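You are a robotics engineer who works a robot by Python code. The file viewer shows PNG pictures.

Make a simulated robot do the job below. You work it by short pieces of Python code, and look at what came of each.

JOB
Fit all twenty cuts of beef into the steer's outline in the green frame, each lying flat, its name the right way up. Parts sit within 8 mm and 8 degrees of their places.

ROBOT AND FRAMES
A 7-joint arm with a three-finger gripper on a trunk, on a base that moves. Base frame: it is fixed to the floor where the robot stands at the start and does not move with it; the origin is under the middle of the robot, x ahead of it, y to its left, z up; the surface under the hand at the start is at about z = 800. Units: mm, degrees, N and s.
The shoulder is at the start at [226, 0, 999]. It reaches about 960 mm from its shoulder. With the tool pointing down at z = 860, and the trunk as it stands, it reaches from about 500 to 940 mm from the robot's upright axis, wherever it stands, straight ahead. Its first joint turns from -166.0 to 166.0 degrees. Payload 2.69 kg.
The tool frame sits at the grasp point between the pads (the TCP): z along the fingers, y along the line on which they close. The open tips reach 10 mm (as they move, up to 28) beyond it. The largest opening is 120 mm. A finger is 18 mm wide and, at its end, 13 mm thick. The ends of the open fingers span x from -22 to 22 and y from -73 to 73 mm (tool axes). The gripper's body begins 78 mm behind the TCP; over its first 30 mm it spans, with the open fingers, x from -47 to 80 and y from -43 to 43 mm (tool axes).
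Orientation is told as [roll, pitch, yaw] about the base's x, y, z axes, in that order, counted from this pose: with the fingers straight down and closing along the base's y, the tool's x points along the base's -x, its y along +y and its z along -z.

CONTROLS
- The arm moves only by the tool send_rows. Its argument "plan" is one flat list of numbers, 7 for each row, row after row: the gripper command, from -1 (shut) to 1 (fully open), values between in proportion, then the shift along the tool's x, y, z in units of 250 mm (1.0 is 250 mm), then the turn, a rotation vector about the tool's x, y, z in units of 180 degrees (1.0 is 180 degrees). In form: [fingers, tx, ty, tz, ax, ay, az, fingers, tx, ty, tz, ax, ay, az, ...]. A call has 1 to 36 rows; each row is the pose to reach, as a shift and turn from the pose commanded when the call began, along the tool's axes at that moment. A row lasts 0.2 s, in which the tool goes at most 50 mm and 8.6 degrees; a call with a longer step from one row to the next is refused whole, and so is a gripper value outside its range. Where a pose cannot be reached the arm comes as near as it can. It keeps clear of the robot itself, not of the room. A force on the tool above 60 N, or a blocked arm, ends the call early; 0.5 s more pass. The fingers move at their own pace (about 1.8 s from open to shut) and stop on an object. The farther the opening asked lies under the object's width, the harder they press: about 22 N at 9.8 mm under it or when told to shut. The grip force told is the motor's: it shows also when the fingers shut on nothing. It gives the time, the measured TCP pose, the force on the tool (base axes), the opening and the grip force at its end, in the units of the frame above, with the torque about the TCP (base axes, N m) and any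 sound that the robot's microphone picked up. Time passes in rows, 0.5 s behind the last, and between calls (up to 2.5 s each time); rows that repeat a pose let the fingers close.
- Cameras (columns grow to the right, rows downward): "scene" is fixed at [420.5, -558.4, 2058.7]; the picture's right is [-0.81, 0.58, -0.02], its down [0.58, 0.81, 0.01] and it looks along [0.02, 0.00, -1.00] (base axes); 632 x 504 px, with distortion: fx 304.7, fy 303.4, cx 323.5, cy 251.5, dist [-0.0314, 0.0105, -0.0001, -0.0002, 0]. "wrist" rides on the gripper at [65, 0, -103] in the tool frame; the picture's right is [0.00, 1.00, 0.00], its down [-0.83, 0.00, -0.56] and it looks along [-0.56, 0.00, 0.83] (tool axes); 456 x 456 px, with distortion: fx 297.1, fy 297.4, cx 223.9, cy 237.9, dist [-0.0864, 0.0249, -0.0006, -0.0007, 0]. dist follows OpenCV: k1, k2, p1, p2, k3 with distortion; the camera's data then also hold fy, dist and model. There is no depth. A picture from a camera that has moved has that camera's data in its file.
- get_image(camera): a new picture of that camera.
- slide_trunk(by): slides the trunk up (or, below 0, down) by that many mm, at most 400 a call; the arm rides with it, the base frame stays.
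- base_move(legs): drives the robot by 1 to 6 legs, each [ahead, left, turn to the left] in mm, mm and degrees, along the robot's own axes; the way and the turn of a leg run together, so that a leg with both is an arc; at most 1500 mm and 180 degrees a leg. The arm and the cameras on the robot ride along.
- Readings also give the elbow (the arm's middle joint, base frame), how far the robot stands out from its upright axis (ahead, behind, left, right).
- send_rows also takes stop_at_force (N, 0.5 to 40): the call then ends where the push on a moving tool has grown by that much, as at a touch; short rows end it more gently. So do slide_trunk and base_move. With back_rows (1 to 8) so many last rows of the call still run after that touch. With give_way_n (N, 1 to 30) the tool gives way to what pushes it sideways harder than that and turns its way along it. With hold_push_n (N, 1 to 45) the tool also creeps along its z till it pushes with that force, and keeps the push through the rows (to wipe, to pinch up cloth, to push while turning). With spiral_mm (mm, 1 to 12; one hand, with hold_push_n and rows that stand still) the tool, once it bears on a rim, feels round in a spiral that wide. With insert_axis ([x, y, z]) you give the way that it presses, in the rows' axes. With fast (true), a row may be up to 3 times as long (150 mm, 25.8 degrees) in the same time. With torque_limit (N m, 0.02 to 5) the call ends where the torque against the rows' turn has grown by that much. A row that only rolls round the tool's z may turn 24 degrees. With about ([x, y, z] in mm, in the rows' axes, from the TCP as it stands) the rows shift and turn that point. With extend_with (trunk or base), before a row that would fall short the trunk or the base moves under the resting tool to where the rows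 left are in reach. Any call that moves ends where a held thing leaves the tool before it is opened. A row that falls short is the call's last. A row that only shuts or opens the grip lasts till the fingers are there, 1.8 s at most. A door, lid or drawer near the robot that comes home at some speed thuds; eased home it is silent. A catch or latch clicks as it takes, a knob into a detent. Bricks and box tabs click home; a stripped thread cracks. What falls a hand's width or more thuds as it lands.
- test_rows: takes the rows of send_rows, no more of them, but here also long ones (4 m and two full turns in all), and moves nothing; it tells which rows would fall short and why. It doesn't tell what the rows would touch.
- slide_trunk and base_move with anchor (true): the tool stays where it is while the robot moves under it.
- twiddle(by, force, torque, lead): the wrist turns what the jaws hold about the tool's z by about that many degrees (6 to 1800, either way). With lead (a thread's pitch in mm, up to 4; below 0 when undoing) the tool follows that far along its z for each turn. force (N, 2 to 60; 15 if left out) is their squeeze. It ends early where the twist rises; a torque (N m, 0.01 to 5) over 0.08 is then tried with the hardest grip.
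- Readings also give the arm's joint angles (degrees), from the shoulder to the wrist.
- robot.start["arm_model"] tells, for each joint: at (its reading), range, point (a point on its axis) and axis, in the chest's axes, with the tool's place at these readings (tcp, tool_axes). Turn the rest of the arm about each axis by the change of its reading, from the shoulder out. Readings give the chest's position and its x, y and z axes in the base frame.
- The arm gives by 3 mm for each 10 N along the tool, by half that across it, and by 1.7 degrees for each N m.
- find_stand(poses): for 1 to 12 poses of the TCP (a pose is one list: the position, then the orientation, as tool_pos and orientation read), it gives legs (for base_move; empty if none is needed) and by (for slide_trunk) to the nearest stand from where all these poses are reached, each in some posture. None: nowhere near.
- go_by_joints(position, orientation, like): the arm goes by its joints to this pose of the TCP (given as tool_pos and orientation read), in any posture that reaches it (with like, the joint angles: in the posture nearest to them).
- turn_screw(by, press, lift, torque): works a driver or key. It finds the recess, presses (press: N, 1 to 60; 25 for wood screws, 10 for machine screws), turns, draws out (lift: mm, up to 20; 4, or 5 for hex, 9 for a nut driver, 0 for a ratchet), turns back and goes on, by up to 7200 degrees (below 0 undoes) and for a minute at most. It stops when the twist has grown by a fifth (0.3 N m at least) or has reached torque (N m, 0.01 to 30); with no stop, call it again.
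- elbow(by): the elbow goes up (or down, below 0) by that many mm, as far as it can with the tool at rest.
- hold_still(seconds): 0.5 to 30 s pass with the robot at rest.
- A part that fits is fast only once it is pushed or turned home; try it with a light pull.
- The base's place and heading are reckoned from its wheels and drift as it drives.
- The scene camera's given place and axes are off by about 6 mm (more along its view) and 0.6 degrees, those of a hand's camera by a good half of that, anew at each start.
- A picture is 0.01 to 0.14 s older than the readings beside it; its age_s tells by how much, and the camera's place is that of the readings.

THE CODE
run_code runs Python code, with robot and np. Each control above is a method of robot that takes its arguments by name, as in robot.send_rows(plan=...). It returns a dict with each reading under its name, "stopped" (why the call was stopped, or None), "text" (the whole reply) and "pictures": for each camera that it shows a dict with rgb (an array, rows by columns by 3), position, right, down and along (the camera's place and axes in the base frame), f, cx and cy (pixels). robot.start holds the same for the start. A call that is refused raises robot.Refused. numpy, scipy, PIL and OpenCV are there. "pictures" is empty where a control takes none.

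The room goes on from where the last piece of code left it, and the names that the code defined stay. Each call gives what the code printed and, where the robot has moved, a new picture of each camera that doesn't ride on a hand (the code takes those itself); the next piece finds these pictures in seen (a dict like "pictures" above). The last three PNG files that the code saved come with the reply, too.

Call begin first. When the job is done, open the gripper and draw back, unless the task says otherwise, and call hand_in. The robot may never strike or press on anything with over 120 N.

Request:
begin()

```text
The code runs in /workdir/runs/start0.
t: 0.0
tool_pos: [541.7, -11.1, 1017.3]
orientation: [0.0, -0.1, 0.0]
ft_force: [-0.5, 0.6, -0.8]
wrist_torque: [-0.02, -0.01, 0.0]
width: 119.9
gripper_force: 0.0
joint angles: [-65.5, 107.8, 55.1, 123.2, 54.6, 106.7, 111.2]
elbow: [391.7, 294.6, 1129.7]
trunk travel left (down, up): [-576.0, 37.0]
robot x, y, heading: [2.7, 1.1, 0.0]
stands out: [589.0, 306.0, 358.0, 306.0]
chest position: [125.5, -0.3, 999.2]
chest axes: [[1.0, 0.0, 0.0], [0.0, 1.0, 0.0], [0.0, 0.0, 1.0]]
at 0 s; pictures: scene
```

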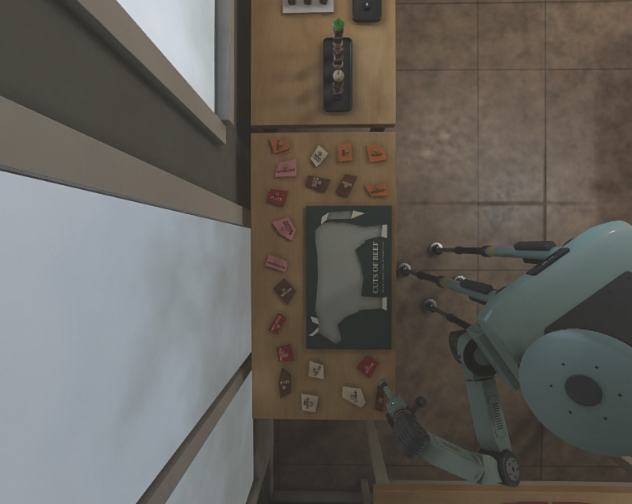

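```python
from PIL import Image
import cv2, json
print({k:(v if k!='pictures' else None) for k,v in robot.start.items()})
s=robot.start['pictures']['scene']
print({k:v for k,v in s.items() if k!='rgb'})
im=Image.fromarray(s['rgb']).crop((230,110,450,440)).resize((880,1320),Image.LANCZOS); im.save('s.png')
r=robot.get_image(camera='wrist')
print({k:v for k,v in r.items() if k!='pictures'})
w=r['pictures']['wrist']
print({k:v for k,v in w.items() if k!='rgb'})
Image.fromarray(w['rgb']).resize((912,912),Image.LANCZOS).save('w.png')
```

```text
{'stopped': None, 'text': 't: 0.0\ntool_pos: [541.7, -11.1, 1017.3]\norientation: [0.0, -0.1, 0.0]\nft_force: [-0.5, 0.6, -0.8]\nwrist_torque: [-0.02, -0.01, 0.0]\nwidth: 119.9\ngripper_force: 0.0\njoint angles: [-65.5, 107.8, 55.1, 123.2, 54.6, 106.7, 111.2]\nelbow: [391.7, 294.6, 1129.7]\ntrunk travel left (down, up): [-576.0, 37.0]\nrobot x, y, heading: [2.7, 1.1, 0.0]\nstands out: [589.0, 306.0, 358.0, 306.0]\nchest position: [125.5, -0.3, 999.2]\nchest axes: [[1.0, 0.0, 0.0], [0.0, 1.0, 0.0], [0.0, 0.0, 1.0]]', 't': 0.0, 'tool_pos': [541.7, -11.1, 1017.3], 'orientation': [0.0, -0.1, 0.0], 'ft_force': [-0.5, 0.6, -0.8], 'wrist_torque': [-0.02, -0.01, 0.0], 'width': 119.9, 'gripper_force': 0.0, 'joint angles': [-65.5, 107.8, 55.1, 123.2, 54.6, 106.7, 111.2], 'elbow': [391.7, 294.6, 1129.7], 'trunk travel left (down, up)': [-576.0, 37.0], 'robot x, y, heading': [2.7, 1.1, 0.0], 'stands out': [589.0, 306.0, 358.0, 306.0], 'chest position': [125.5, -0.3, 999.2], 'chest axes': [[1.0, 0.0, 0.0], [0.0, 1.0, 0.0], [0.0, 0.0, 1.0]], 'pictures': None, 'arm_model': {'at': [-65.48, 107.84, 55.1, 123.21, 54.61, 106.74, 111.24], 'range': [[-164.0, 164.0], [-66.0, 124.0], [-147.0, 147.0], [2.0, 147.0], [-164.0, 164.0], [-115.0, 115.0], [-172.0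, 172.0]], 'point': [[100.0, 0.0, 100.0], [100.0, 0.0, 0.0], [142.7, 93.5, 33.1], [266.0, 294.1, 129.5], [330.6, 207.2, 182.2], [415.6, -11.3, 252.7], [415.6, -11.3, 182.7]], 'axis': [[0.0, 0.0, -1.0], [0.9098, -0.4151, 0.0], [0.3951, 0.8661, 0.3063], [0.6249, -0.0089, -0.7807], [0.347, -0.8926, 0.2879], [0.932, 0.3623, 0.0001], [0.0, 0.0001, -1.0]], 'slides': [False, False, False, False, False, False, False], 'tcp': [415.6, -11.3, 17.3], 'tool_axes': [[-1.0, -0.0001, 0.0], [-0.0001, 1.0, 0.0001], [0.0, 0.0001, -1.0]]}}
{'position': array([ 420.5, -558.4, 2058.7]), 'right': array([-0.8133,  0.5816, -0.016 ]), 'down': array([0.5814, 0.8135, 0.012 ]), 'along': array([ 2.000e-02,  4.000e-04, -9.998e-01]), 'f': 304.7, 'cx': 323.5, 'cy': 251.5, 'fy': 303.4, 'dist': array([-0.0314,  0.0105, -0.0001, -0.0002,  0.    ]), 'model': 'radial', 'age_s': 0.032}
{'stopped': None, 'text': 'taken', 'taken': ''}
{'position': array([ 476.2,  -11.7, 1119.6]), 'right': array([-3.9e-03,  1.0e+00,  4.0e-04]), 'down': array([0.8308, 0.0031, 0.5566]), 'along': array([ 0.5566,  0.0025, -0.8308]), 'f': 297.1, 'cx': 223.9, 'cy': 237.9, 'fy': 297.4, 'dist': array([-0.0864,  0.0249, -0.0006, -0.0007,  0.    ]), 'model': 'radial', 'age_s': 0.021}
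at 0 s; pictures: s.png, w.png
```

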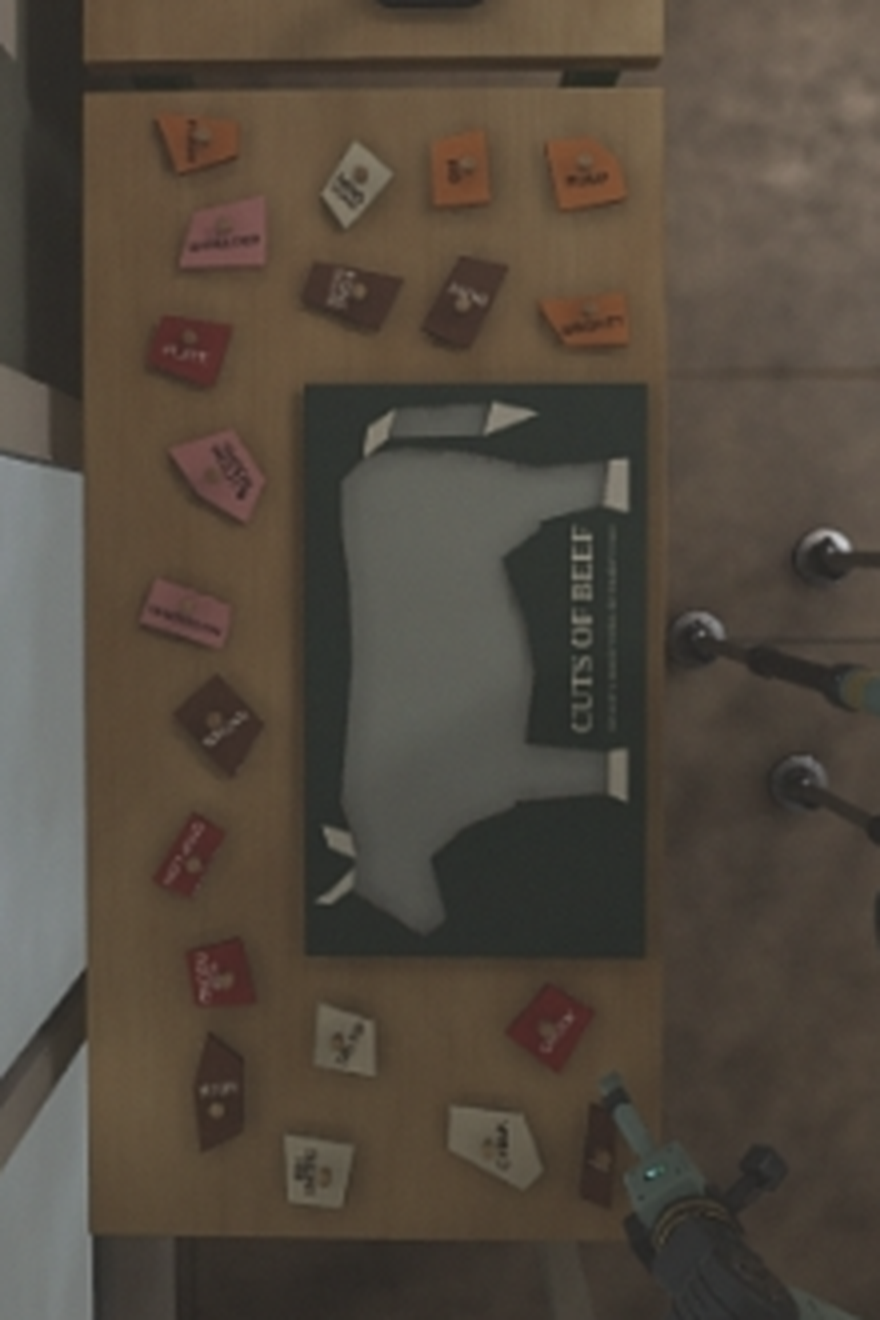

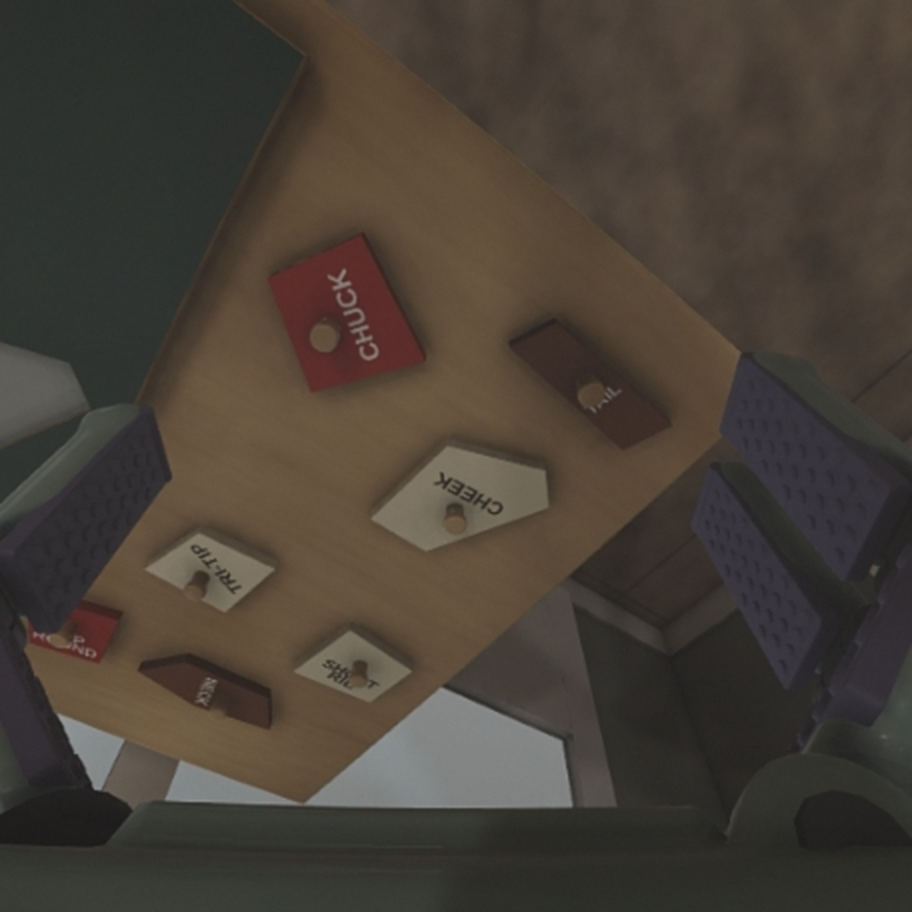

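```python
import pickle
from scipy.spatial.transform import Rotation as Rot
np.set_printoptions(precision=2,suppress=True,linewidth=160)
R0=np.diag([-1.,1,-1])
def o2R(o): return Rot.from_euler('xyz',o,degrees=True).as_matrix()@R0
def R2o(R): return Rot.from_matrix(R@R0).as_euler('xyz',degrees=True)
def camR(c): 
    M=np.array([c['right'],c['down'],c['along']],float).T
    u,_,vt=np.linalg.svd(M); return u@vt
def Kd(c): return np.array([[c['f'],0,c['cx']],[0,c['fy'],c['cy']],[0,0,1.]]),np.array(c['dist'],float)
def proj(c,P):
    P=np.asarray(P,float); q=(P-c['position'])@camR(c)
    z=np.maximum(q[...,2],1e-3); x=q[...,0]/z; y=q[...,1]/z
    k1,k2,p1,p2,k3=c['dist']; r2=x*x+y*y; g=1+k1*r2+k2*r2*r2
    xd=x*g+2*p1*x*y+p2*(r2+2*x*x); yd=y*g+p1*(r2+2*y*y)+2*p2*x*y
    return np.stack([c['f']*xd+c['cx'],c['fy']*yd+c['cy']],-1)
def rays(c,uv):
    K,d=Kd(c); uv=np.asarray(uv,float).reshape(-1,1,2)
    n=cv2.undistortPointsIter(uv,K,d,None,None,(3,30,1e-9)).reshape(-1,2)
    return np.c_[n,np.ones(len(n))]@camR(c).T
def unproj(c,uv,z):
    d=rays(c,uv); t=(z-c['position'][2])/d[:,2]
    return c['position']+d*t[:,None]
s=robot.start['pictures']['scene']
print(unproj(s,[[251.5,133],[395.5,132],[396,419.5],[252.5,418.5]],800))
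print(unproj(s,[[306,206],[391.5,206],[391.5,349],[306.5,349]],810))
Image.fromarray(s['rgb']).crop((380,200,632,504)).resize((1008,1216),Image.LANCZOS).save('s.png')
```

```text
[[  401.45 -1133.75   800.  ]
 [  -83.65  -787.66   800.  ]
 [  609.57   193.49   800.  ]
 [ 1100.77  -156.46   800.  ]]
[[ 394.89 -751.92  810.  ]
 [ 110.76 -548.15  810.  ]
 [ 452.17  -66.75  810.  ]
 [ 737.97 -269.54  810.  ]]
at 0 s; pictures: s.png
```

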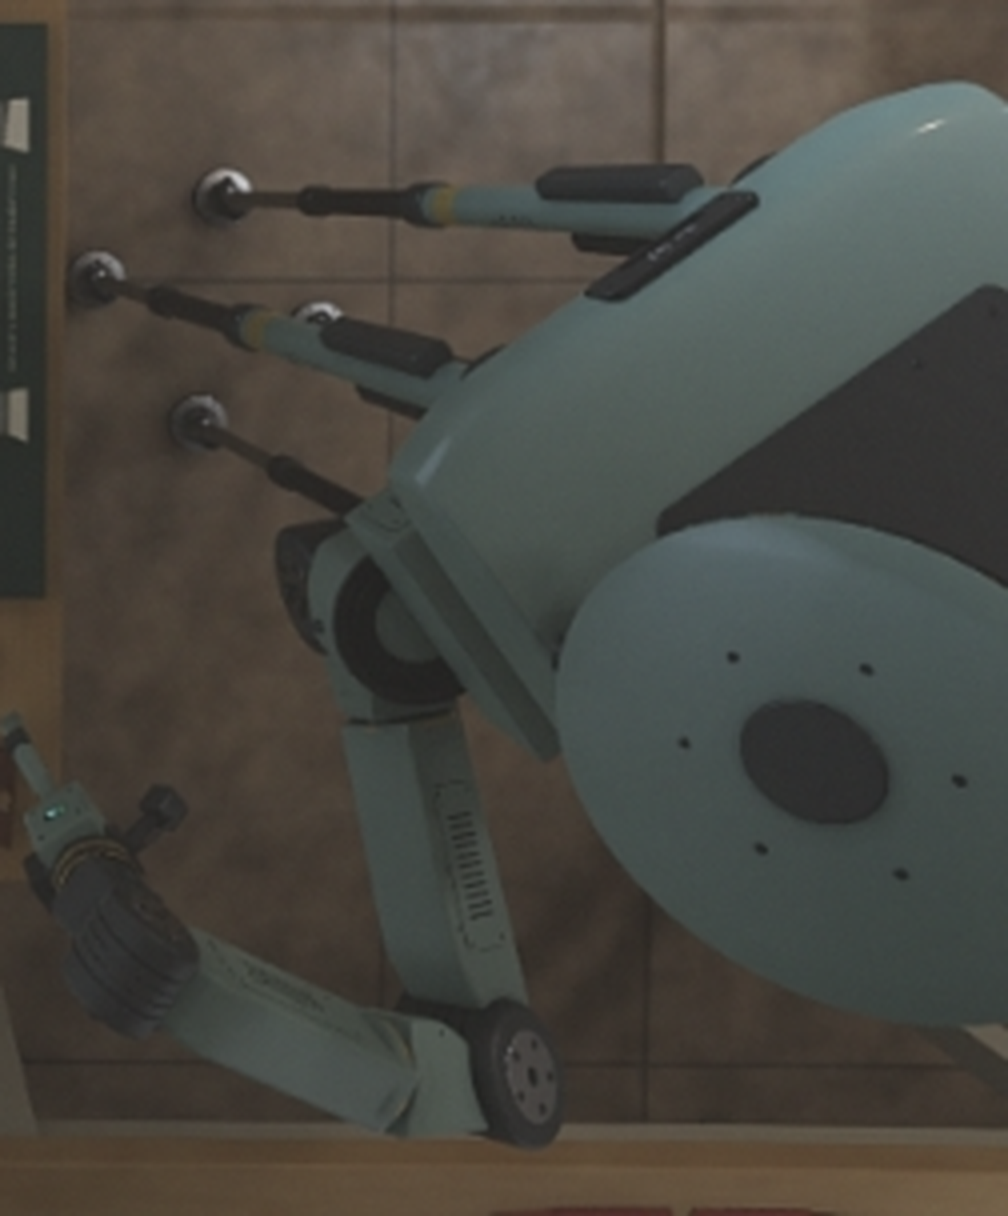

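```python
TH=-35.4
def Rz(a): return Rot.from_euler('z',a,degrees=True).as_matrix()
RT=Rz(TH)   # table-aligned axes -> base
ST={}
def upd(r,show=True):
    if 'tool_pos' in r:
        ST.update({k:v for k,v in r.items() if k not in('pictures','text')})
    if show: rep(r)
    return r
def cur(): return RT.T@np.array(ST['tool_pos']), RT.T@o2R(ST['orientation'])
def rep(r=None):
    p,R=cur()
    print('t',ST['t'],'T',p,'ori',R2o(R),'F',ST['ft_force'],'w',ST['width'],ST['gripper_force'],'q',ST['joint angles'],'stop',None if r is None else r['stopped'])
upd(robot.start)
r=robot.base_move(legs=[[0,0,TH]]); upd(r); print(r['text'])
```

```text
t 0.0 T [ 447.98  304.75 1017.3 ] ori [ 0.  -0.1 35.4] F [-0.5, 0.6, -0.8] w 119.9 0.0 q [-65.5, 107.8, 55.1, 123.2, 54.6, 106.7, 111.2] stop None
t 2.2 T [ 542.22  -14.11 1017.4 ] ori [-0.1  0.  -0.2] F [-0.2, 0.8, 0.2] w 119.9 0.0 q [-65.5, 107.9, 55.1, 123.2, 54.6, 106.8, 111.2] stop None
t: 2.2
tool_pos: [433.8, -325.6, 1017.4]
orientation: [-0.1, 0.0, -35.6]
ft_force: [-0.2, 0.8, 0.2]
wrist_torque: [-0.03, 0.0, 0.0]
width: 119.9
gripper_force: 0.0
joint angles: [-65.5, 107.9, 55.1, 123.2, 54.6, 106.8, 111.2]
elbow: [491.0, 8.6, 1126.9]
trunk travel left (down, up): [-576.0, 37.0]
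robot x, y, heading: [-3.8, 2.5, -35.7]
stands out: [589.0, 306.0, 358.0, 306.0]
chest position: [102.0, -74.0, 999.5]
chest axes: [[0.8118, -0.5839, 0.0], [0.5839, 0.8118, -0.0001], [0.0001, 0.0001, 1.0]]
at 2 s; pictures: scene
```

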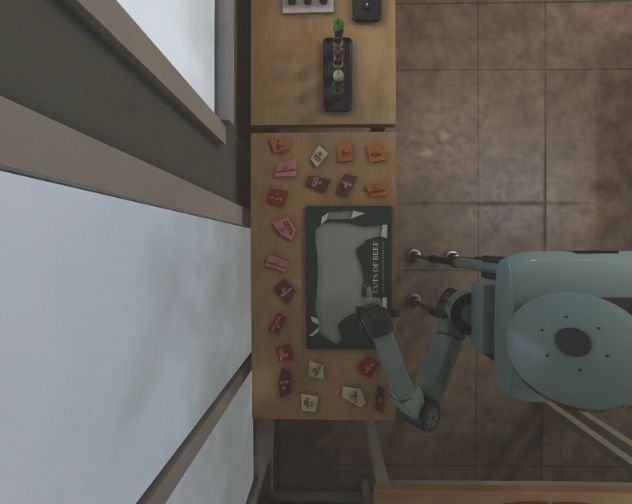

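```python
from scipy.spatial.transform import Slerp
def rows_to(p0,Ra,p1,Rb,g,step=40.,astep=8.0,ease=True):
    d=Ra.T@(np.asarray(p1,float)-p0); rv=Rot.from_matrix(Ra.T@Rb).as_rotvec(degrees=True)
    n=int(max(1,np.ceil(np.linalg.norm(d)/step),np.ceil(np.linalg.norm(rv)/astep)))
    return [[g,*(d*k/n/250),*(rv*k/n/180)] for k in range(1,n+1)]
G={'g':1.0}
def flat(rows): return [float(x) for r in rows for x in r]
def tst(p,o):
    p0,Ra=cur(); rows=rows_to(p0,Ra,p,o2R(o),G['g'],step=80,astep=16)
    return robot.test_rows(plan=flat(rows))
def move(p,o,g=None,step=40.,astep=8.0,show=False,hold=0,**kw):
    if g is not None: G['g']=g
    Rb=o2R(o) if np.ndim(o)==1 else o
    while True:
        p0,Ra=cur(); rows=rows_to(p0,Ra,p,Rb,G['g'],step,astep)
        rows+= [rows[-1]]*hold
        more=len(rows)>36
        r=robot.send_rows(plan=flat(rows[:36]),**kw); upd(r,False)
        if r['stopped'] or not more: break
    p1,R1=cur(); e=np.linalg.norm(p1-p); ea=np.degrees(Rot.from_matrix(R1.T@Rb).magnitude())
    if show or r['stopped'] or e>3 or ea>1.5: print('err %.1f %.1f'%(e,ea),end=' '); rep(r)
    return r
PICS=[]
def snap(tag=''):
    r=robot.get_image(camera='wrist'); c=dict(r['pictures']['wrist'])
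    for k in('position','right','down','along'): c[k]=RT.T@np.array(c[k],float)
    c['tp'],c['tR']=cur(); c['tag']=tag; c['base']=list(ST['robot x, y, heading']); c['w']=ST['width']; c['q']=list(ST['joint angles'])
    PICS.append(c); c['i']=len(PICS)-1
    return c
def sceneT(c):
    c=dict(c)
    for k in('position','right','down','along'): c[k]=RT.T@np.array(c[k],float)
    return c
def enh(a,gain=1.5): return np.clip(a.astype(float)*gain,0,255).astype(np.uint8)
def sv(a,name='w.png',k=2,gain=1.5):
    im=Image.fromarray(enh(a,gain)); im.resize((int(im.width*k),int(im.height*k)),Image.LANCZOS).save(name)
r=tst([560,-80,1050],[0,20,0]); print(r)
```

```text
{'stopped': None, 'text': 'every row is in reach', 'every row is in reach': '', 'pictures': {}}
at 2 s; pictures: scene
```

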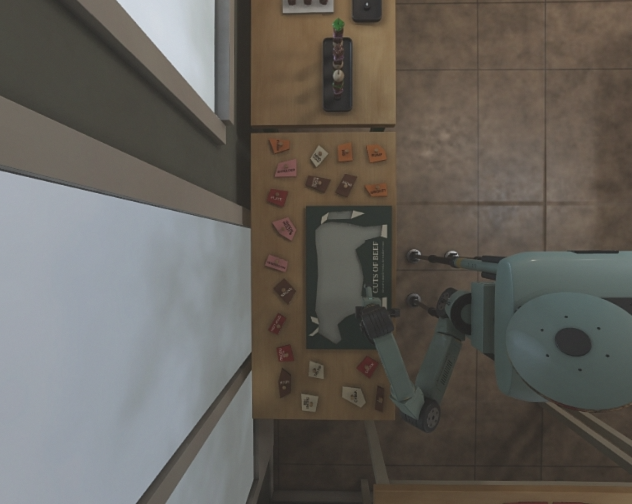

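```python
move([560,-80,1050],[0,20,0],show=True)
c=snap('over'); sv(c['rgb'])
print(c['position'],c['along'],c['age_s'])
```

```text
err 3.2 0.5 t 3.3 T [ 558.03  -78.32 1048.2 ] ori [ 0.1 19.9 -0.4] F [0.6, 0.6, 0.2] w 119.9 0.1 q [-48.1, 113.1, 65.5, 103.9, 40.9, 113.5, 108.2] stop None
[ 532.06  -79.23 1168.1 ] [ 0.24  0.   -0.97] 0.037
at 3 s; pictures: scene, w.png
```

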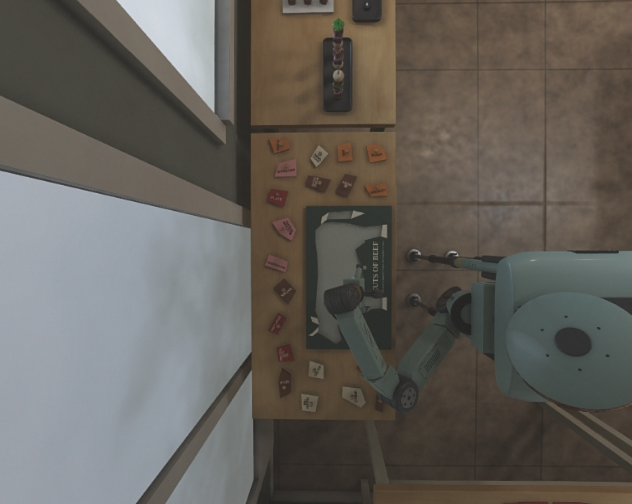

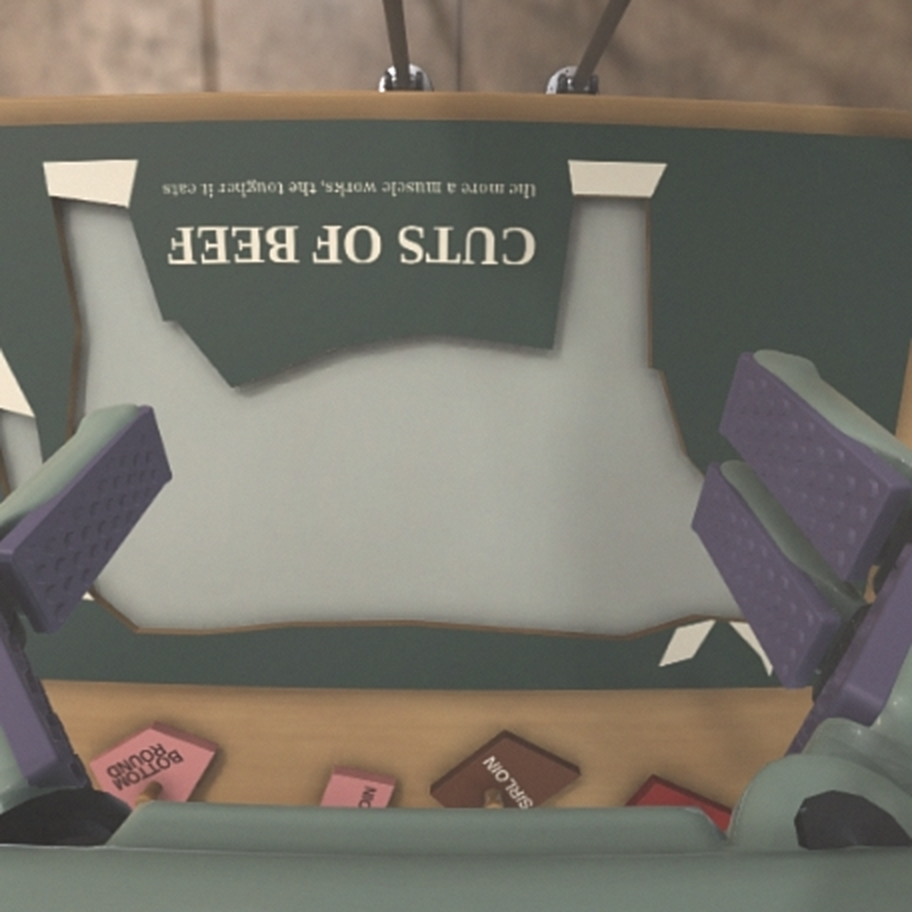

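```python
CAMP=np.array([65,0,-103.]); CAMR=np.array([[0,1,0],[-0.8308,0,-0.5566],[-0.5566,0,0.8308]]).T
def look_pose(target,o,dist,uv=(224,170)):
    R=o2R(o); d=np.array([(uv[0]-223.9)/297,(uv[1]-237.9)/297,1]); d/=np.linalg.norm(d)
    cp=np.array(target,float)-R@CAMR@d*dist
    return cp-R@CAMP
def settle(s=0.5): upd(robot.hold_still(seconds=s),False)
views=[([520,-100,812],[0,10,0],260,(224,120)),([520,-100,812],[0,0,0],230,(224,80)),([500,-100,812],[0,10,35],250,(224,100)),([500,-100,812],[0,5,70],250,(224,120)),
([500,-100,812],[0,0,110],250,(224,150)),([500,-100,812],[0,10,-35],250,(224,100)),([500,-100,812],[0,5,-70],250,(224,120))]
for t,o,d,uv in views:
    p=look_pose(t,o,d,uv); print(p,o,tst(p,o)['text'][:200])
```

```text
[ 556.29 -100.08  959.1 ] [0, 10, 0] every row is in reach
[ 561.66 -100.07  937.82] [0, 0, 0] every row is in reach
[541.71 -70.89 949.24] [0, 10, 35] every row is in reach
[508.48 -76.93 951.78] [0, 5, 70] every row is in reach
[ 503.32 -108.89  947.65] [0, 0, 110] every row is in reach
[ 541.62 -129.24  949.24] [0, 10, -35] every row is in reach
[ 508.33 -123.12  951.78] [0, 5, -70] every row is in reach
at 3 s; pictures: scene
```

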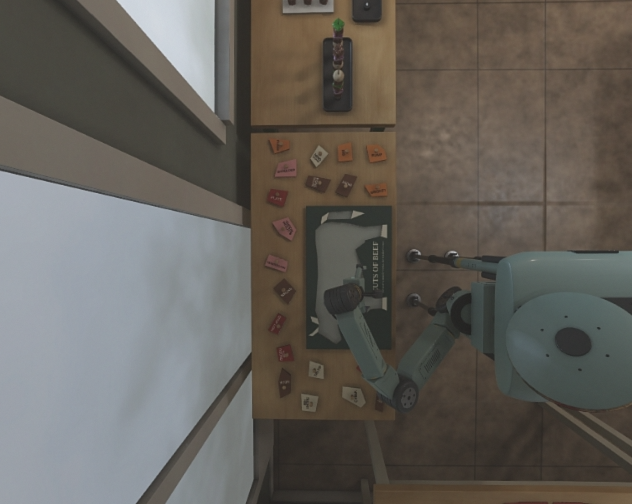

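```python
def sheet(cs,name='w.png',cols=3,k=1.0,gain=1.5):
    ims=[enh(c['rgb'] if isinstance(c,dict) else c,gain) for c in cs]
    h=max(i.shape[0] for i in ims); w=max(i.shape[1] for i in ims); rows=-(-len(ims)//cols)
    S=np.zeros((rows*h,cols*w,3),np.uint8)
    for n,i in enumerate(ims): S[n//cols*h:n//cols*h+i.shape[0],n%cols*w:n%cols*w+i.shape[1]]=i
    sv(S,name,k,1.0)
cs=[]
for t,o,d,uv in views:
    p=look_pose(t,o,d,uv); move(p,o); settle(); rep(); cs.append(snap('cal'))
sheet(cs)
```

```text
t 5.0 T [ 557.32 -100.79  960.4 ] ori [-0.2 10.2  0.4] F [-0.9, 0.6, -0.5] w 119.9 0.2 q [-49.9, 109.9, 70.3, 118.2, 53.1, 99.5, 104.4] stop None
t 6.4 T [ 561.55 -100.36  936.8 ] ori [-0.  -0.1 -0.4] F [0.6, 0.6, -0.2] w 119.9 0.0 q [-52.5, 109.7, 69.7, 125.8, 62.4, 93.9, 102.3] stop None
t 8.3 T [541.32 -71.55 951.4 ] ori [ 0.5 10.  35.3] F [-0.4, 0.4, 0.4] w 119.9 0.0 q [-60.3, 109.4, 68.6, 124.4, 52.2, 93.4, 74.5] stop None
err 3.7 0.5 t 9.6 T [509.  -78.2 948.3] ori [-0.4  4.8 70.1] F [-0.1, 0.3, -0.2] w 119.9 0.1 q [-64.0, 110.2, 62.8, 134.0, 54.4, 89.8, 33.2] stop None
t 10.1 T [508.98 -78.34 948.6 ] ori [-0.3  5.  70. ] F [0.4, 0.1, 0.5] w 119.9 0.0 q [-63.9, 110.1, 62.8, 133.9, 54.3, 89.8, 33.5] stop None
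t 12.3 T [ 503.87 -108.1   950.  ] ori [  0.    0.1 110. ] F [-0.4, -0.1, 0.4] w 119.9 0.0 q [-54.5, 111.2, 62.9, 133.3, 56.3, 93.4, -15.4] stop None
t 17.0 T [ 540.41 -130.35  948.5 ] ori [  0.   10.2 -35. ] F [0.3, -0.2, 0.1] w 119.9 0.0 q [-41.1, 107.1, 70.1, 120.0, 57.3, 104.4, 129.6] stop None
t 18.8 T [ 509.9  -121.24  952.  ] ori [  0.3   4.9 -70. ] F [0.0, 0.1, -1.1] w 119.9 0.0 q [-43.6, 104.3, 63.2, 129.7, 59.8, 104.8, 157.2] stop None
at 19 s; pictures: scene, w.png
```

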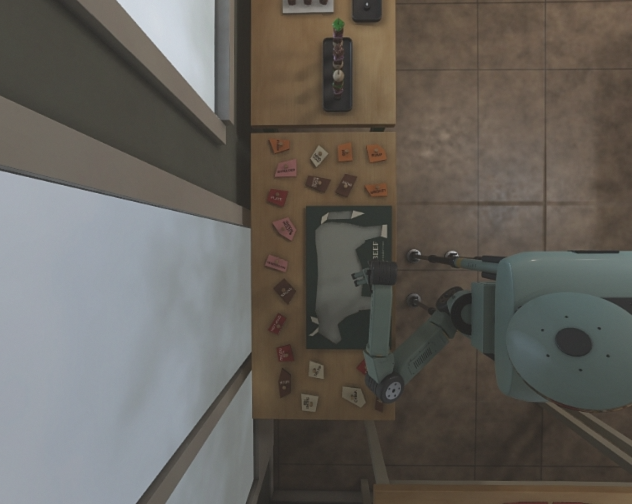

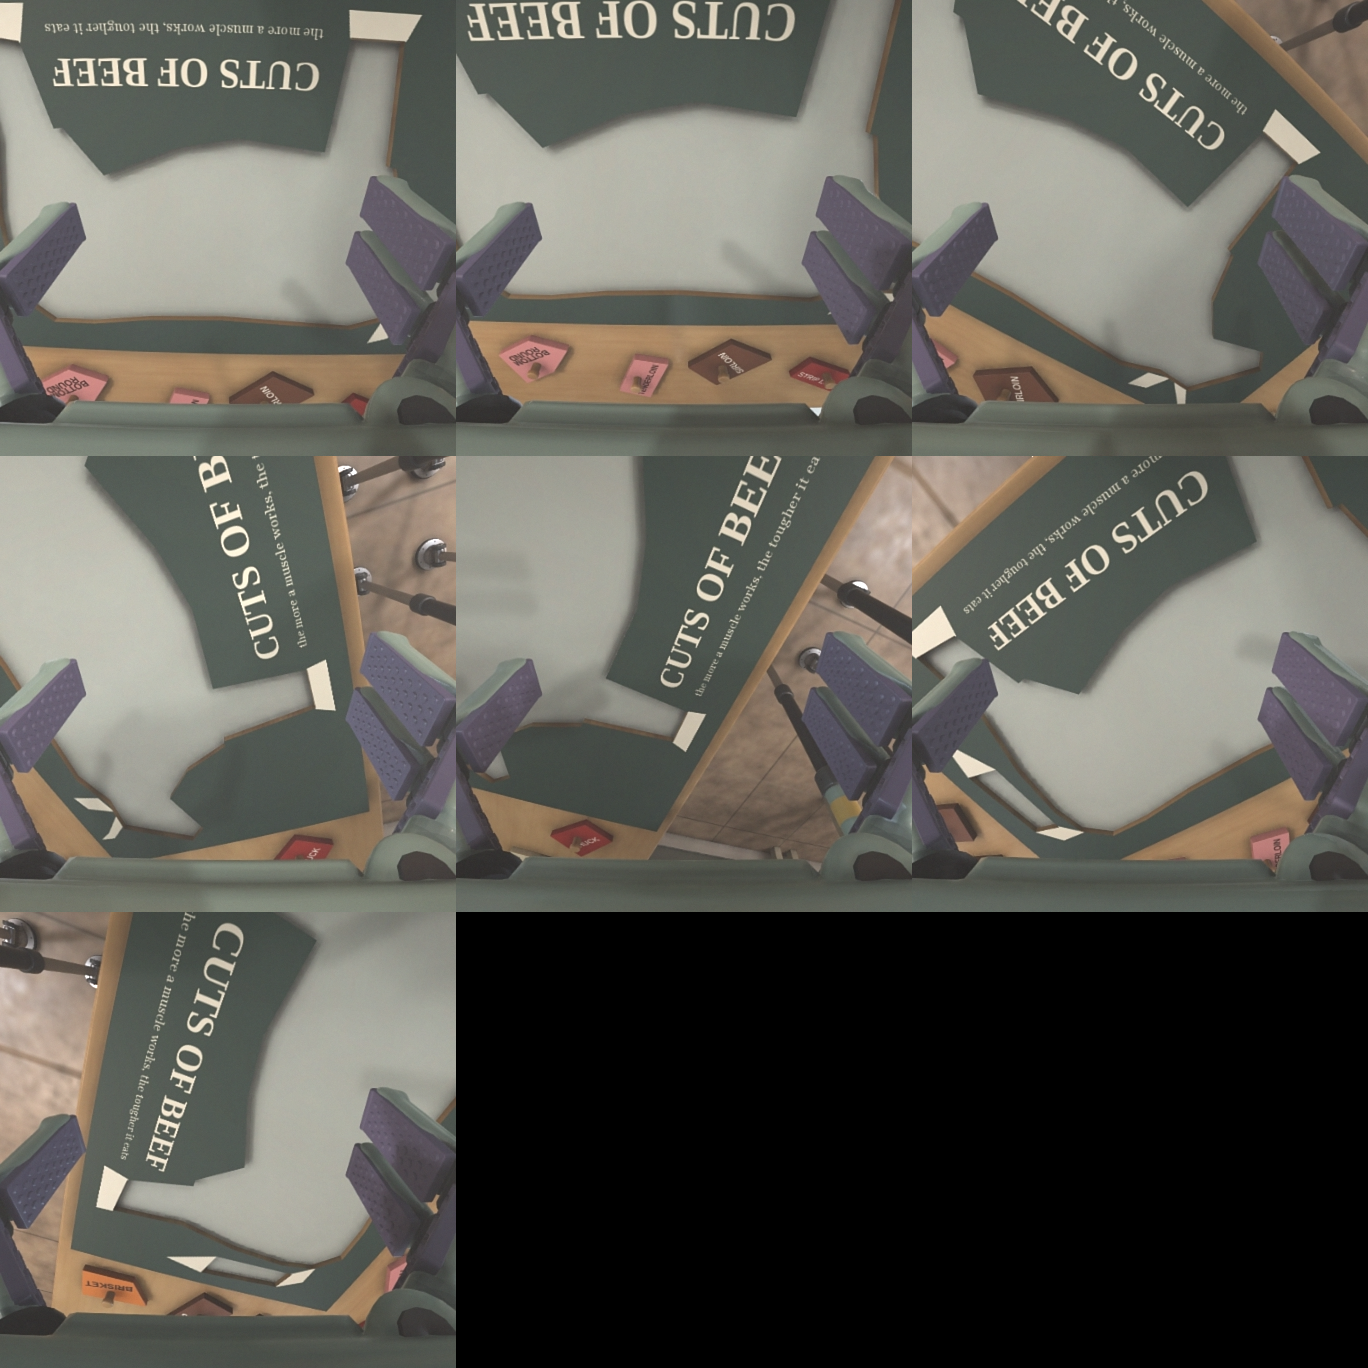

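```python
cs=[]
V=[([500,-290,812],[0,10,-30]),([590,-320,812],[0,10,-20]),([680,-290,812],[0,10,0]),([690,-150,812],[0,10,0]),([690,0,812],[0,10,0]),([680,130,812],[0,10,0]),([600,90,812],[0,10,20]),([500,40,812],[0,10,20]),([540,-130,812],[0,10,0])]
for t,o in V:
    p=look_pose(t,o,230,(224,130)); tx=tst(p,o)['text']
    if 'every row' not in tx: print(t,p,tx); continue
    move(p,o); settle(); rep(); cs.append(snap('frame'))
sheet(cs)
```

```text
err 3.5 0.6 t 20.4 T [ 526.23 -308.74  929.6 ] ori [  0.   10.6 -30. ] F [1.1, 0.0, 0.7] w 119.9 0.0 q [-11.9, 112.0, 82.3, 104.1, 57.3, 96.2, 115.0] stop None
t 20.9 T [ 526.06 -308.5   929.8 ] ori [ -0.2  10.4 -30.2] F [-0.3, -1.3, 0.1] w 119.9 0.0 q [-12.2, 112.0, 82.2, 104.3, 57.4, 96.0, 115.1] stop None
t 22.3 T [ 618.74 -330.84  930.3 ] ori [  0.1  10.  -19.8] F [0.3, -0.6, -0.5] w 119.9 0.1 q [-7.1, 110.3, 87.1, 86.0, 61.2, 98.9, 118.2] stop None
err 3.7 0.3 t 23.4 T [ 709.31 -289.29  925.4 ] ori [-0.3  9.9 -0.1] F [0.3, -0.4, -0.3] w 119.9 0.1 q [-10.0, 108.7, 90.0, 73.4, 62.7, 99.3, 114.3] stop None
t 23.9 T [ 709.15 -289.41  925.5 ] ori [-0.4  9.8 -0.2] F [0.8, -0.2, 0.2] w 119.9 0.1 q [-10.1, 108.8, 89.9, 73.6, 62.8, 99.1, 114.2] stop None
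t 25.6 T [ 721.77 -147.82  928.8 ] ori [ 0.1 10.  -0.1] F [-0.6, -0.5, 0.0] w 119.9 0.0 q [-29.4, 109.4, 86.9, 84.6, 62.5, 100.3, 122.1] stop None
t 27.3 T [720.56  -0.6  930.  ] ori [ 0.3 10.   0.4] F [0.1, -0.4, 0.0] w 119.9 0.2 q [-47.8, 108.6, 84.4, 89.9, 64.3, 102.6, 134.3] stop None
err 3.5 0.5 t 28.4 T [708.52 132.17 930.3 ] ori [-0.5 10.   0. ] F [1.6, -0.3, 0.9] w 119.9 0.1 q [-61.2, 107.4, 83.5, 88.4, 67.2, 105.1, 149.3] stop None
t 28.9 T [708.56 131.95 929.  ] ori [-0.1 10.  -0. ] F [0.2, 1.1, 0.6] w 119.9 0.1 q [-61.1, 107.5, 83.6, 88.5, 67.3, 105.1, 149.1] stop None
t 30.5 T [629.53  98.48 929.3 ] ori [-0.1 10.1 19.7] F [-0.3, 0.0, 0.3] w 119.9 0.1 q [-72.0, 109.4, 79.9, 107.2, 59.8, 98.7, 121.4] stop None
t 31.9 T [529.46  50.8  928.6 ] ori [ 0.  10.1 20.3] F [-0.4, 0.0, -0.7] w 119.9 0.1 q [-81.1, 111.1, 71.6, 127.1, 52.9, 94.3, 109.2] stop None
err 3.7 0.4 t 33.4 T [ 573.3  -132.25  927.4 ] ori [0.3 9.8 0.1] F [1.0, -0.9, 0.4] w 119.9 0.0 q [-44.1, 109.9, 76.4, 116.4, 56.8, 95.3, 103.6] stop None
t 33.9 T [ 573.03 -131.7   927.2 ] ori [-0.2  9.8 -0.2] F [0.2, 0.4, -0.1] w 119.9 0.0 q [-44.5, 109.7, 76.2, 116.6, 56.7, 95.2, 103.9] stop None
at 34 s; pictures: scene, w.png
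```

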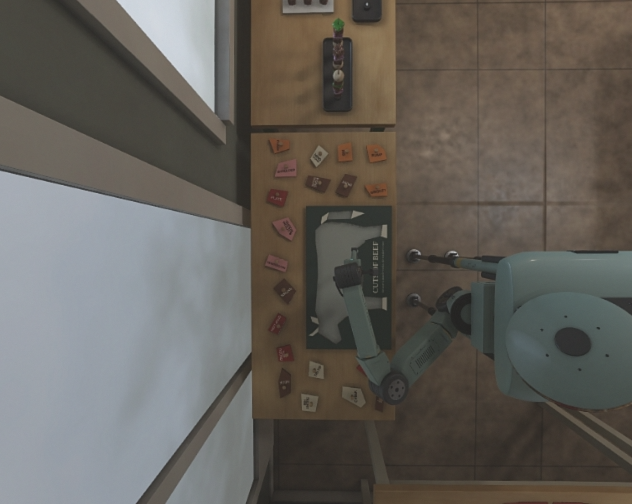

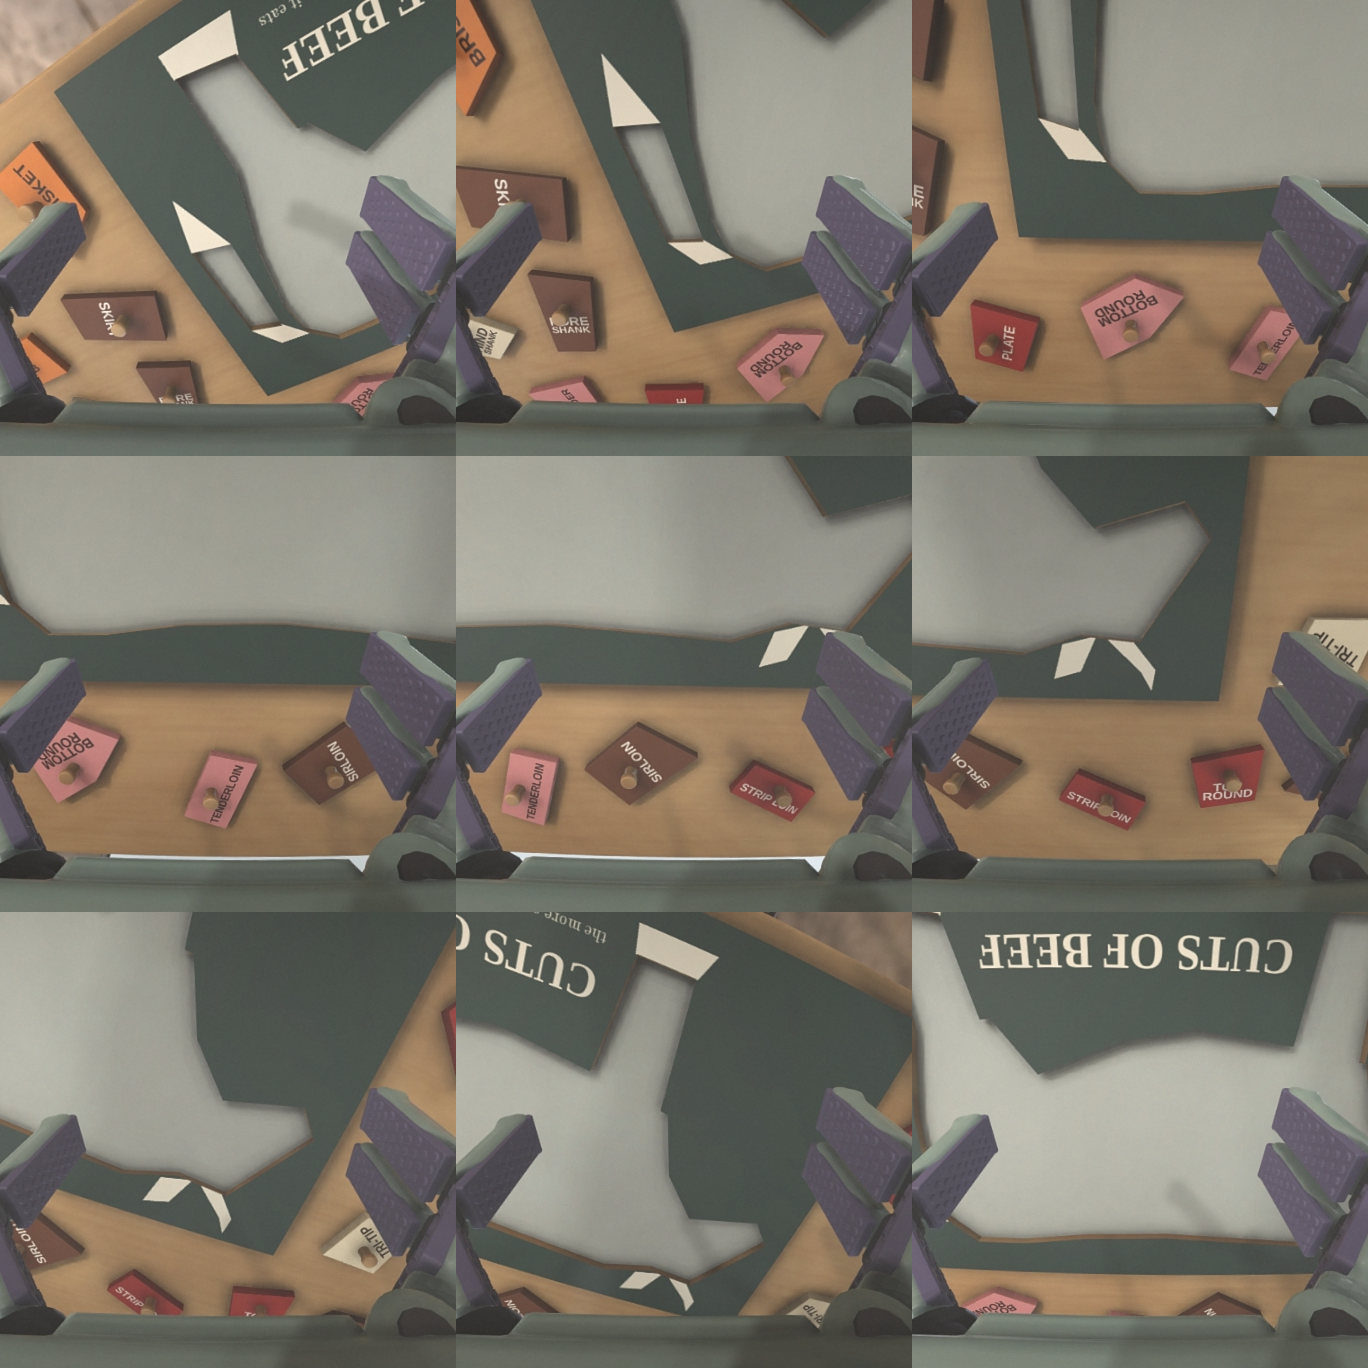

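```python
MOPEN=np.ones((456,456),np.uint8)
cv2.fillPoly(MOPEN,[np.array([(0,240),(48,199),(81,197),(91,241),(35,318),(50,388),(70,394),(366,394),(392,362),(392,345),(341,266),(355,213),(367,170),(402,174),(456,216),(456,456),(0,456)])],0)
MOPEN[:2]=0;MOPEN[:,:2]=0;MOPEN[:,-2:]=0
def grid(x0,x1,y0,y1,res):
    # image as seen by the robot: up=+X, right=-Y
    X=x1-(np.arange(int(round((x1-x0)/res)))+.5)*res; Y=y1-(np.arange(int(round((y1-y0)/res)))+.5)*res
    return np.meshgrid(X,Y,indexing='ij')
def ortho(c,box,z,res=0.5,img=None,mask=MOPEN,interp=cv2.INTER_CUBIC):
    X,Y=grid(*box,res); P=np.stack([X,Y,np.full_like(X,z)],-1)
    q=(P-c['position'])@camR(c); uv=proj(c,P).astype(np.float32)
    ok=(q[...,2]>10)&((q[...,0]**2+q[...,1]**2)<1.9*q[...,2]**2)
    o=cv2.remap(c['rgb'] if img is None else img,uv[...,0],uv[...,1],interp)
    m=cv2.remap(mask,uv[...,0],uv[...,1],cv2.INTER_NEAREST)*ok
    return o,m.astype(bool),np.linalg.norm(q,axis=-1)
FB=(390,780,-400,230)
def mosaic(cs,box,z,res=0.5,pw=4):
    A=0;W=1e-20
    for c in cs:
        o,m,d=ortho(c,box,z,res); w=m*(200/d)**pw; A=A+o*w[...,None]; W=W+w
    return (A/W[...,None]).clip(0,255).astype(np.uint8)
sv(mosaic(PICS,FB,812),'m.png',1)
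c=PICS[1]
for u,v in[(200,110),(224,250),(385,25),(200,380),(200,320),(20,330)]: print(c['rgb'][v-2:v+3,u-2:u+3].mean((0,1)))
for c in PICS: print(c['tR'].T@(c['position']-c['tp']), Rot.from_matrix(CAMR.T@c['tR'].T@camR(c)).as_rotvec(degrees=True))
```

```text
[56.16 61.8  57.92]
[122.36 122.   113.32]
[136.44 128.76 116.08]
[114.16  90.36  66.76]
[66.4  61.52 52.44]
[56.2  61.   57.16]
[  65.23   -0.91 -103.9 ] [ 0.06  0.28 -0.35]
[  65.52   -1.25 -102.92] [ 0.06  0.26 -0.15]
[  63.29   -0.9  -103.81] [ 0.01  0.24 -0.22]
[  63.1    -1.59 -102.21] [-0.05  0.08 -0.23]
[  64.16    0.02 -103.6 ] [-0.09  0.16 -0.19]
[  63.97    0.37 -104.19] [ 0.05  0.12 -0.28]
[  65.26    0.27 -104.29] [-0.02  0.17 -0.19]
[  64.6    -1.49 -103.07] [-0.08 -0.04 -0.24]
[  65.42    0.68 -102.37] [-0.04  0.22 -0.17]
[  64.53    0.15 -102.86] [ 0.05  0.21 -0.38]
[  63.31   -0.8  -104.55] [ 0.03  0.21 -0.11]
[  64.82   -2.1  -103.22] [ 0.09  0.23 -0.17]
[  65.06    0.39 -104.59] [ 0.08  0.2  -0.18]
[  63.57   -2.54 -103.83] [ 0.07  0.15 -0.34]
[  63.64   -0.46 -103.04] [ 0.02  0.22 -0.19]
[  65.71   -1.74 -102.26] [-0.09  0.03 -0.12]
[  66.18    0.22 -103.24] [ 0.05  0.19 -0.32]
at 34 s; pictures: m.png
```

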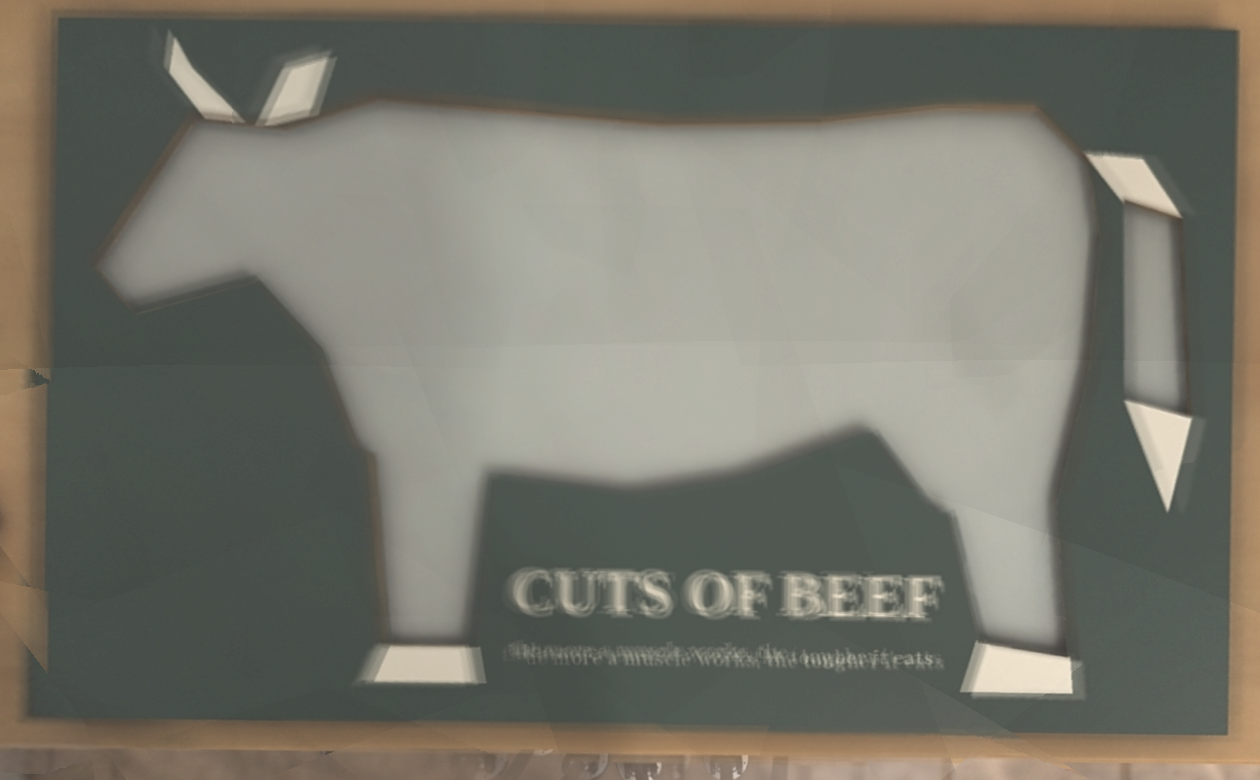

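```python
from scipy.optimize import least_squares
def px2T(u,v,box=FB,res=0.5): return np.array([box[1]-(v+.5)*res, box[3]-(u+.5)*res])
LM=[px2T(*p) for p in [(172,42),(200,85),(330,58),(295,65),(362,680),(482,680),(965,690),(1072,692),(1168,505),(1140,157),(535,592),(590,592),(650,592),(730,592),(800,596),(860,597),(925,597),(560,655),(640,657),(730,657),(820,658),(905,660),(58,18),(1238,30),(1228,734),(28,716)]]
def gray(a): return cv2.cvtColor(a,cv2.COLOR_RGB2GRAY).astype(np.float32)
def subpix(Rm):
    j,i=np.unravel_index(np.argmax(Rm),Rm.shape)
    if j in(0,Rm.shape[0]-1) or i in(0,Rm.shape[1]-1): return None
    f=lambda a,b,c:(a-c)/(2*(a-2*b+c))
    return j+f(*Rm[j-1:j+2,i]),i+f(*Rm[j,i-1:i+2]),Rm[j,i]
def patch(c,p,z,h,res=0.4):
    o,m,d=ortho(c,(p[0]-h,p[0]+h,p[1]-h,p[1]+h),z,res); return gray(o),m,d.mean()
def tracks(cs,LM,z,h=10,srch=8,thr=0.85):
    obs=[]
    for k,p in enumerate(LM):
        vs=[]
        for n,c in enumerate(cs):
            o,m,d=patch(c,p,z,h+srch); k0=int(srch/0.4)
            if m[k0//2:-k0//2,k0//2:-k0//2].all(): vs.append((d*d/(c['position'][2]-z),n,o))
        if len(vs)<2: continue
        vs.sort(key=lambda v:v[0]); ref=vs[0][2][k0:-k0,k0:-k0]
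        for d,n,o in vs:
            if d>520: continue
            s=subpix(cv2.matchTemplate(o,ref,cv2.TM_CCOEFF_NORMED))
            if s is None or s[2]<thr: continue
            P=[p[0]-(s[0]-k0)*.4,p[1]-(s[1]-k0)*.4,z]
            obs.append((n,k,*proj(cs[n],P)))
    return np.array(obs)
def withpose(c,p,R):
    d=dict(c); d['position']=p; d['right'],d['down'],d['along']=R.T; return d
def perturb(c,x):
    R=camR(c); return withpose(c,c['position']+R@x[:3],R@Rot.from_rotvec(x[3:6],degrees=True).as_matrix())
def BA(cs,obs,LM,src='cam',sp=0.8,sr=0.15,z0=812):
    n=len(cs); m=len(LM)
    base=[c if src=='cam' else withpose(c,c['tp']+c['tR']@CAMP,c['tR']@camR({'right':CAMR[:,0],'down':CAMR[:,1],'along':CAMR[:,2]})) for c in cs]
    def unpack(x):
        he=x[:6]; z=x[6]; dv=x[7:7+6*n].reshape(n,6); L=x[7+6*n:].reshape(m,2)
        return he,z,dv,L,[perturb(base[i],he+dv[i]) for i in range(n)]
    vi=obs[:,0].astype(int); li=obs[:,1].astype(int)
    def f(x):
        he,z,dv,L,C=unpack(x); r=np.zeros((len(obs),2))
        for i in range(n):
            s=vi==i
            if s.any(): r[s]=proj(C[i],np.c_[L[li[s]],np.full(s.sum(),z)])-obs[s,2:]
        return np.r_[r.ravel()/0.25,(dv[:,:3]/sp).ravel(),(dv[:,3:]/sr).ravel(),he[:3]/4,he[3:]/0.5,(L-np.array(LM)).ravel()/30]
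    x0=np.r_[np.zeros(6),z0,np.zeros(6*n),np.array(LM).ravel()]
    s=least_squares(f,x0,loss='soft_l1',f_scale=2,x_scale='jac',max_nfev=40)
    he,z,dv,L,C=unpack(s.x); r=s.fun[:2*len(obs)]*.25
    print(src,'cost',round(s.cost,1),'he',he,'z',round(z,2),'px rms',r.std().round(3),'dv sd',dv.std(0))
    return he,z,dv,L,C
cs=PICS[:17]
obs=tracks(cs,LM,812); print(len(obs),np.bincount(obs[:,0].astype(int)))
for src in('tool','cam'): he,zf,dv,L,C=BA(cs,obs,LM,src)
obs=tracks(C,L,zf,srch=4); print(len(obs))
for src in('tool','cam'): he,zf,dv,L2,C=BA(cs,obs,L,src)
sv(mosaic(C,FB,zf),'m.png',1)
```

```text
110 [15 12  0  8  8  9 12 12  6  3  2  0  2  5  5  4  7]
tool cost 16.5 he [ 1.65 -0.28  1.05  0.27  0.12 -0.3 ] z 815.62 px rms 0.061 dv sd [0.51 0.36 0.42 0.04 0.06 0.05]
cam cost 14.6 he [ 2.48 -0.45  0.43  0.31  0.01 -0.18] z 817.14 px rms 0.061 dv sd [0.32 0.35 0.46 0.04 0.05 0.03]
112
tool cost 13.2 he [ 1.72 -0.92  2.24  0.25  0.11 -0.31] z 814.33 px rms 0.038 dv sd [0.49 0.38 0.43 0.04 0.06 0.05]
cam cost 11.0 he [ 2.44 -0.34  0.18  0.31  0.01 -0.17] z 817.44 px rms 0.039 dv sd [0.35 0.36 0.45 0.04 0.05 0.04]
at 34 s; pictures: m.png
```

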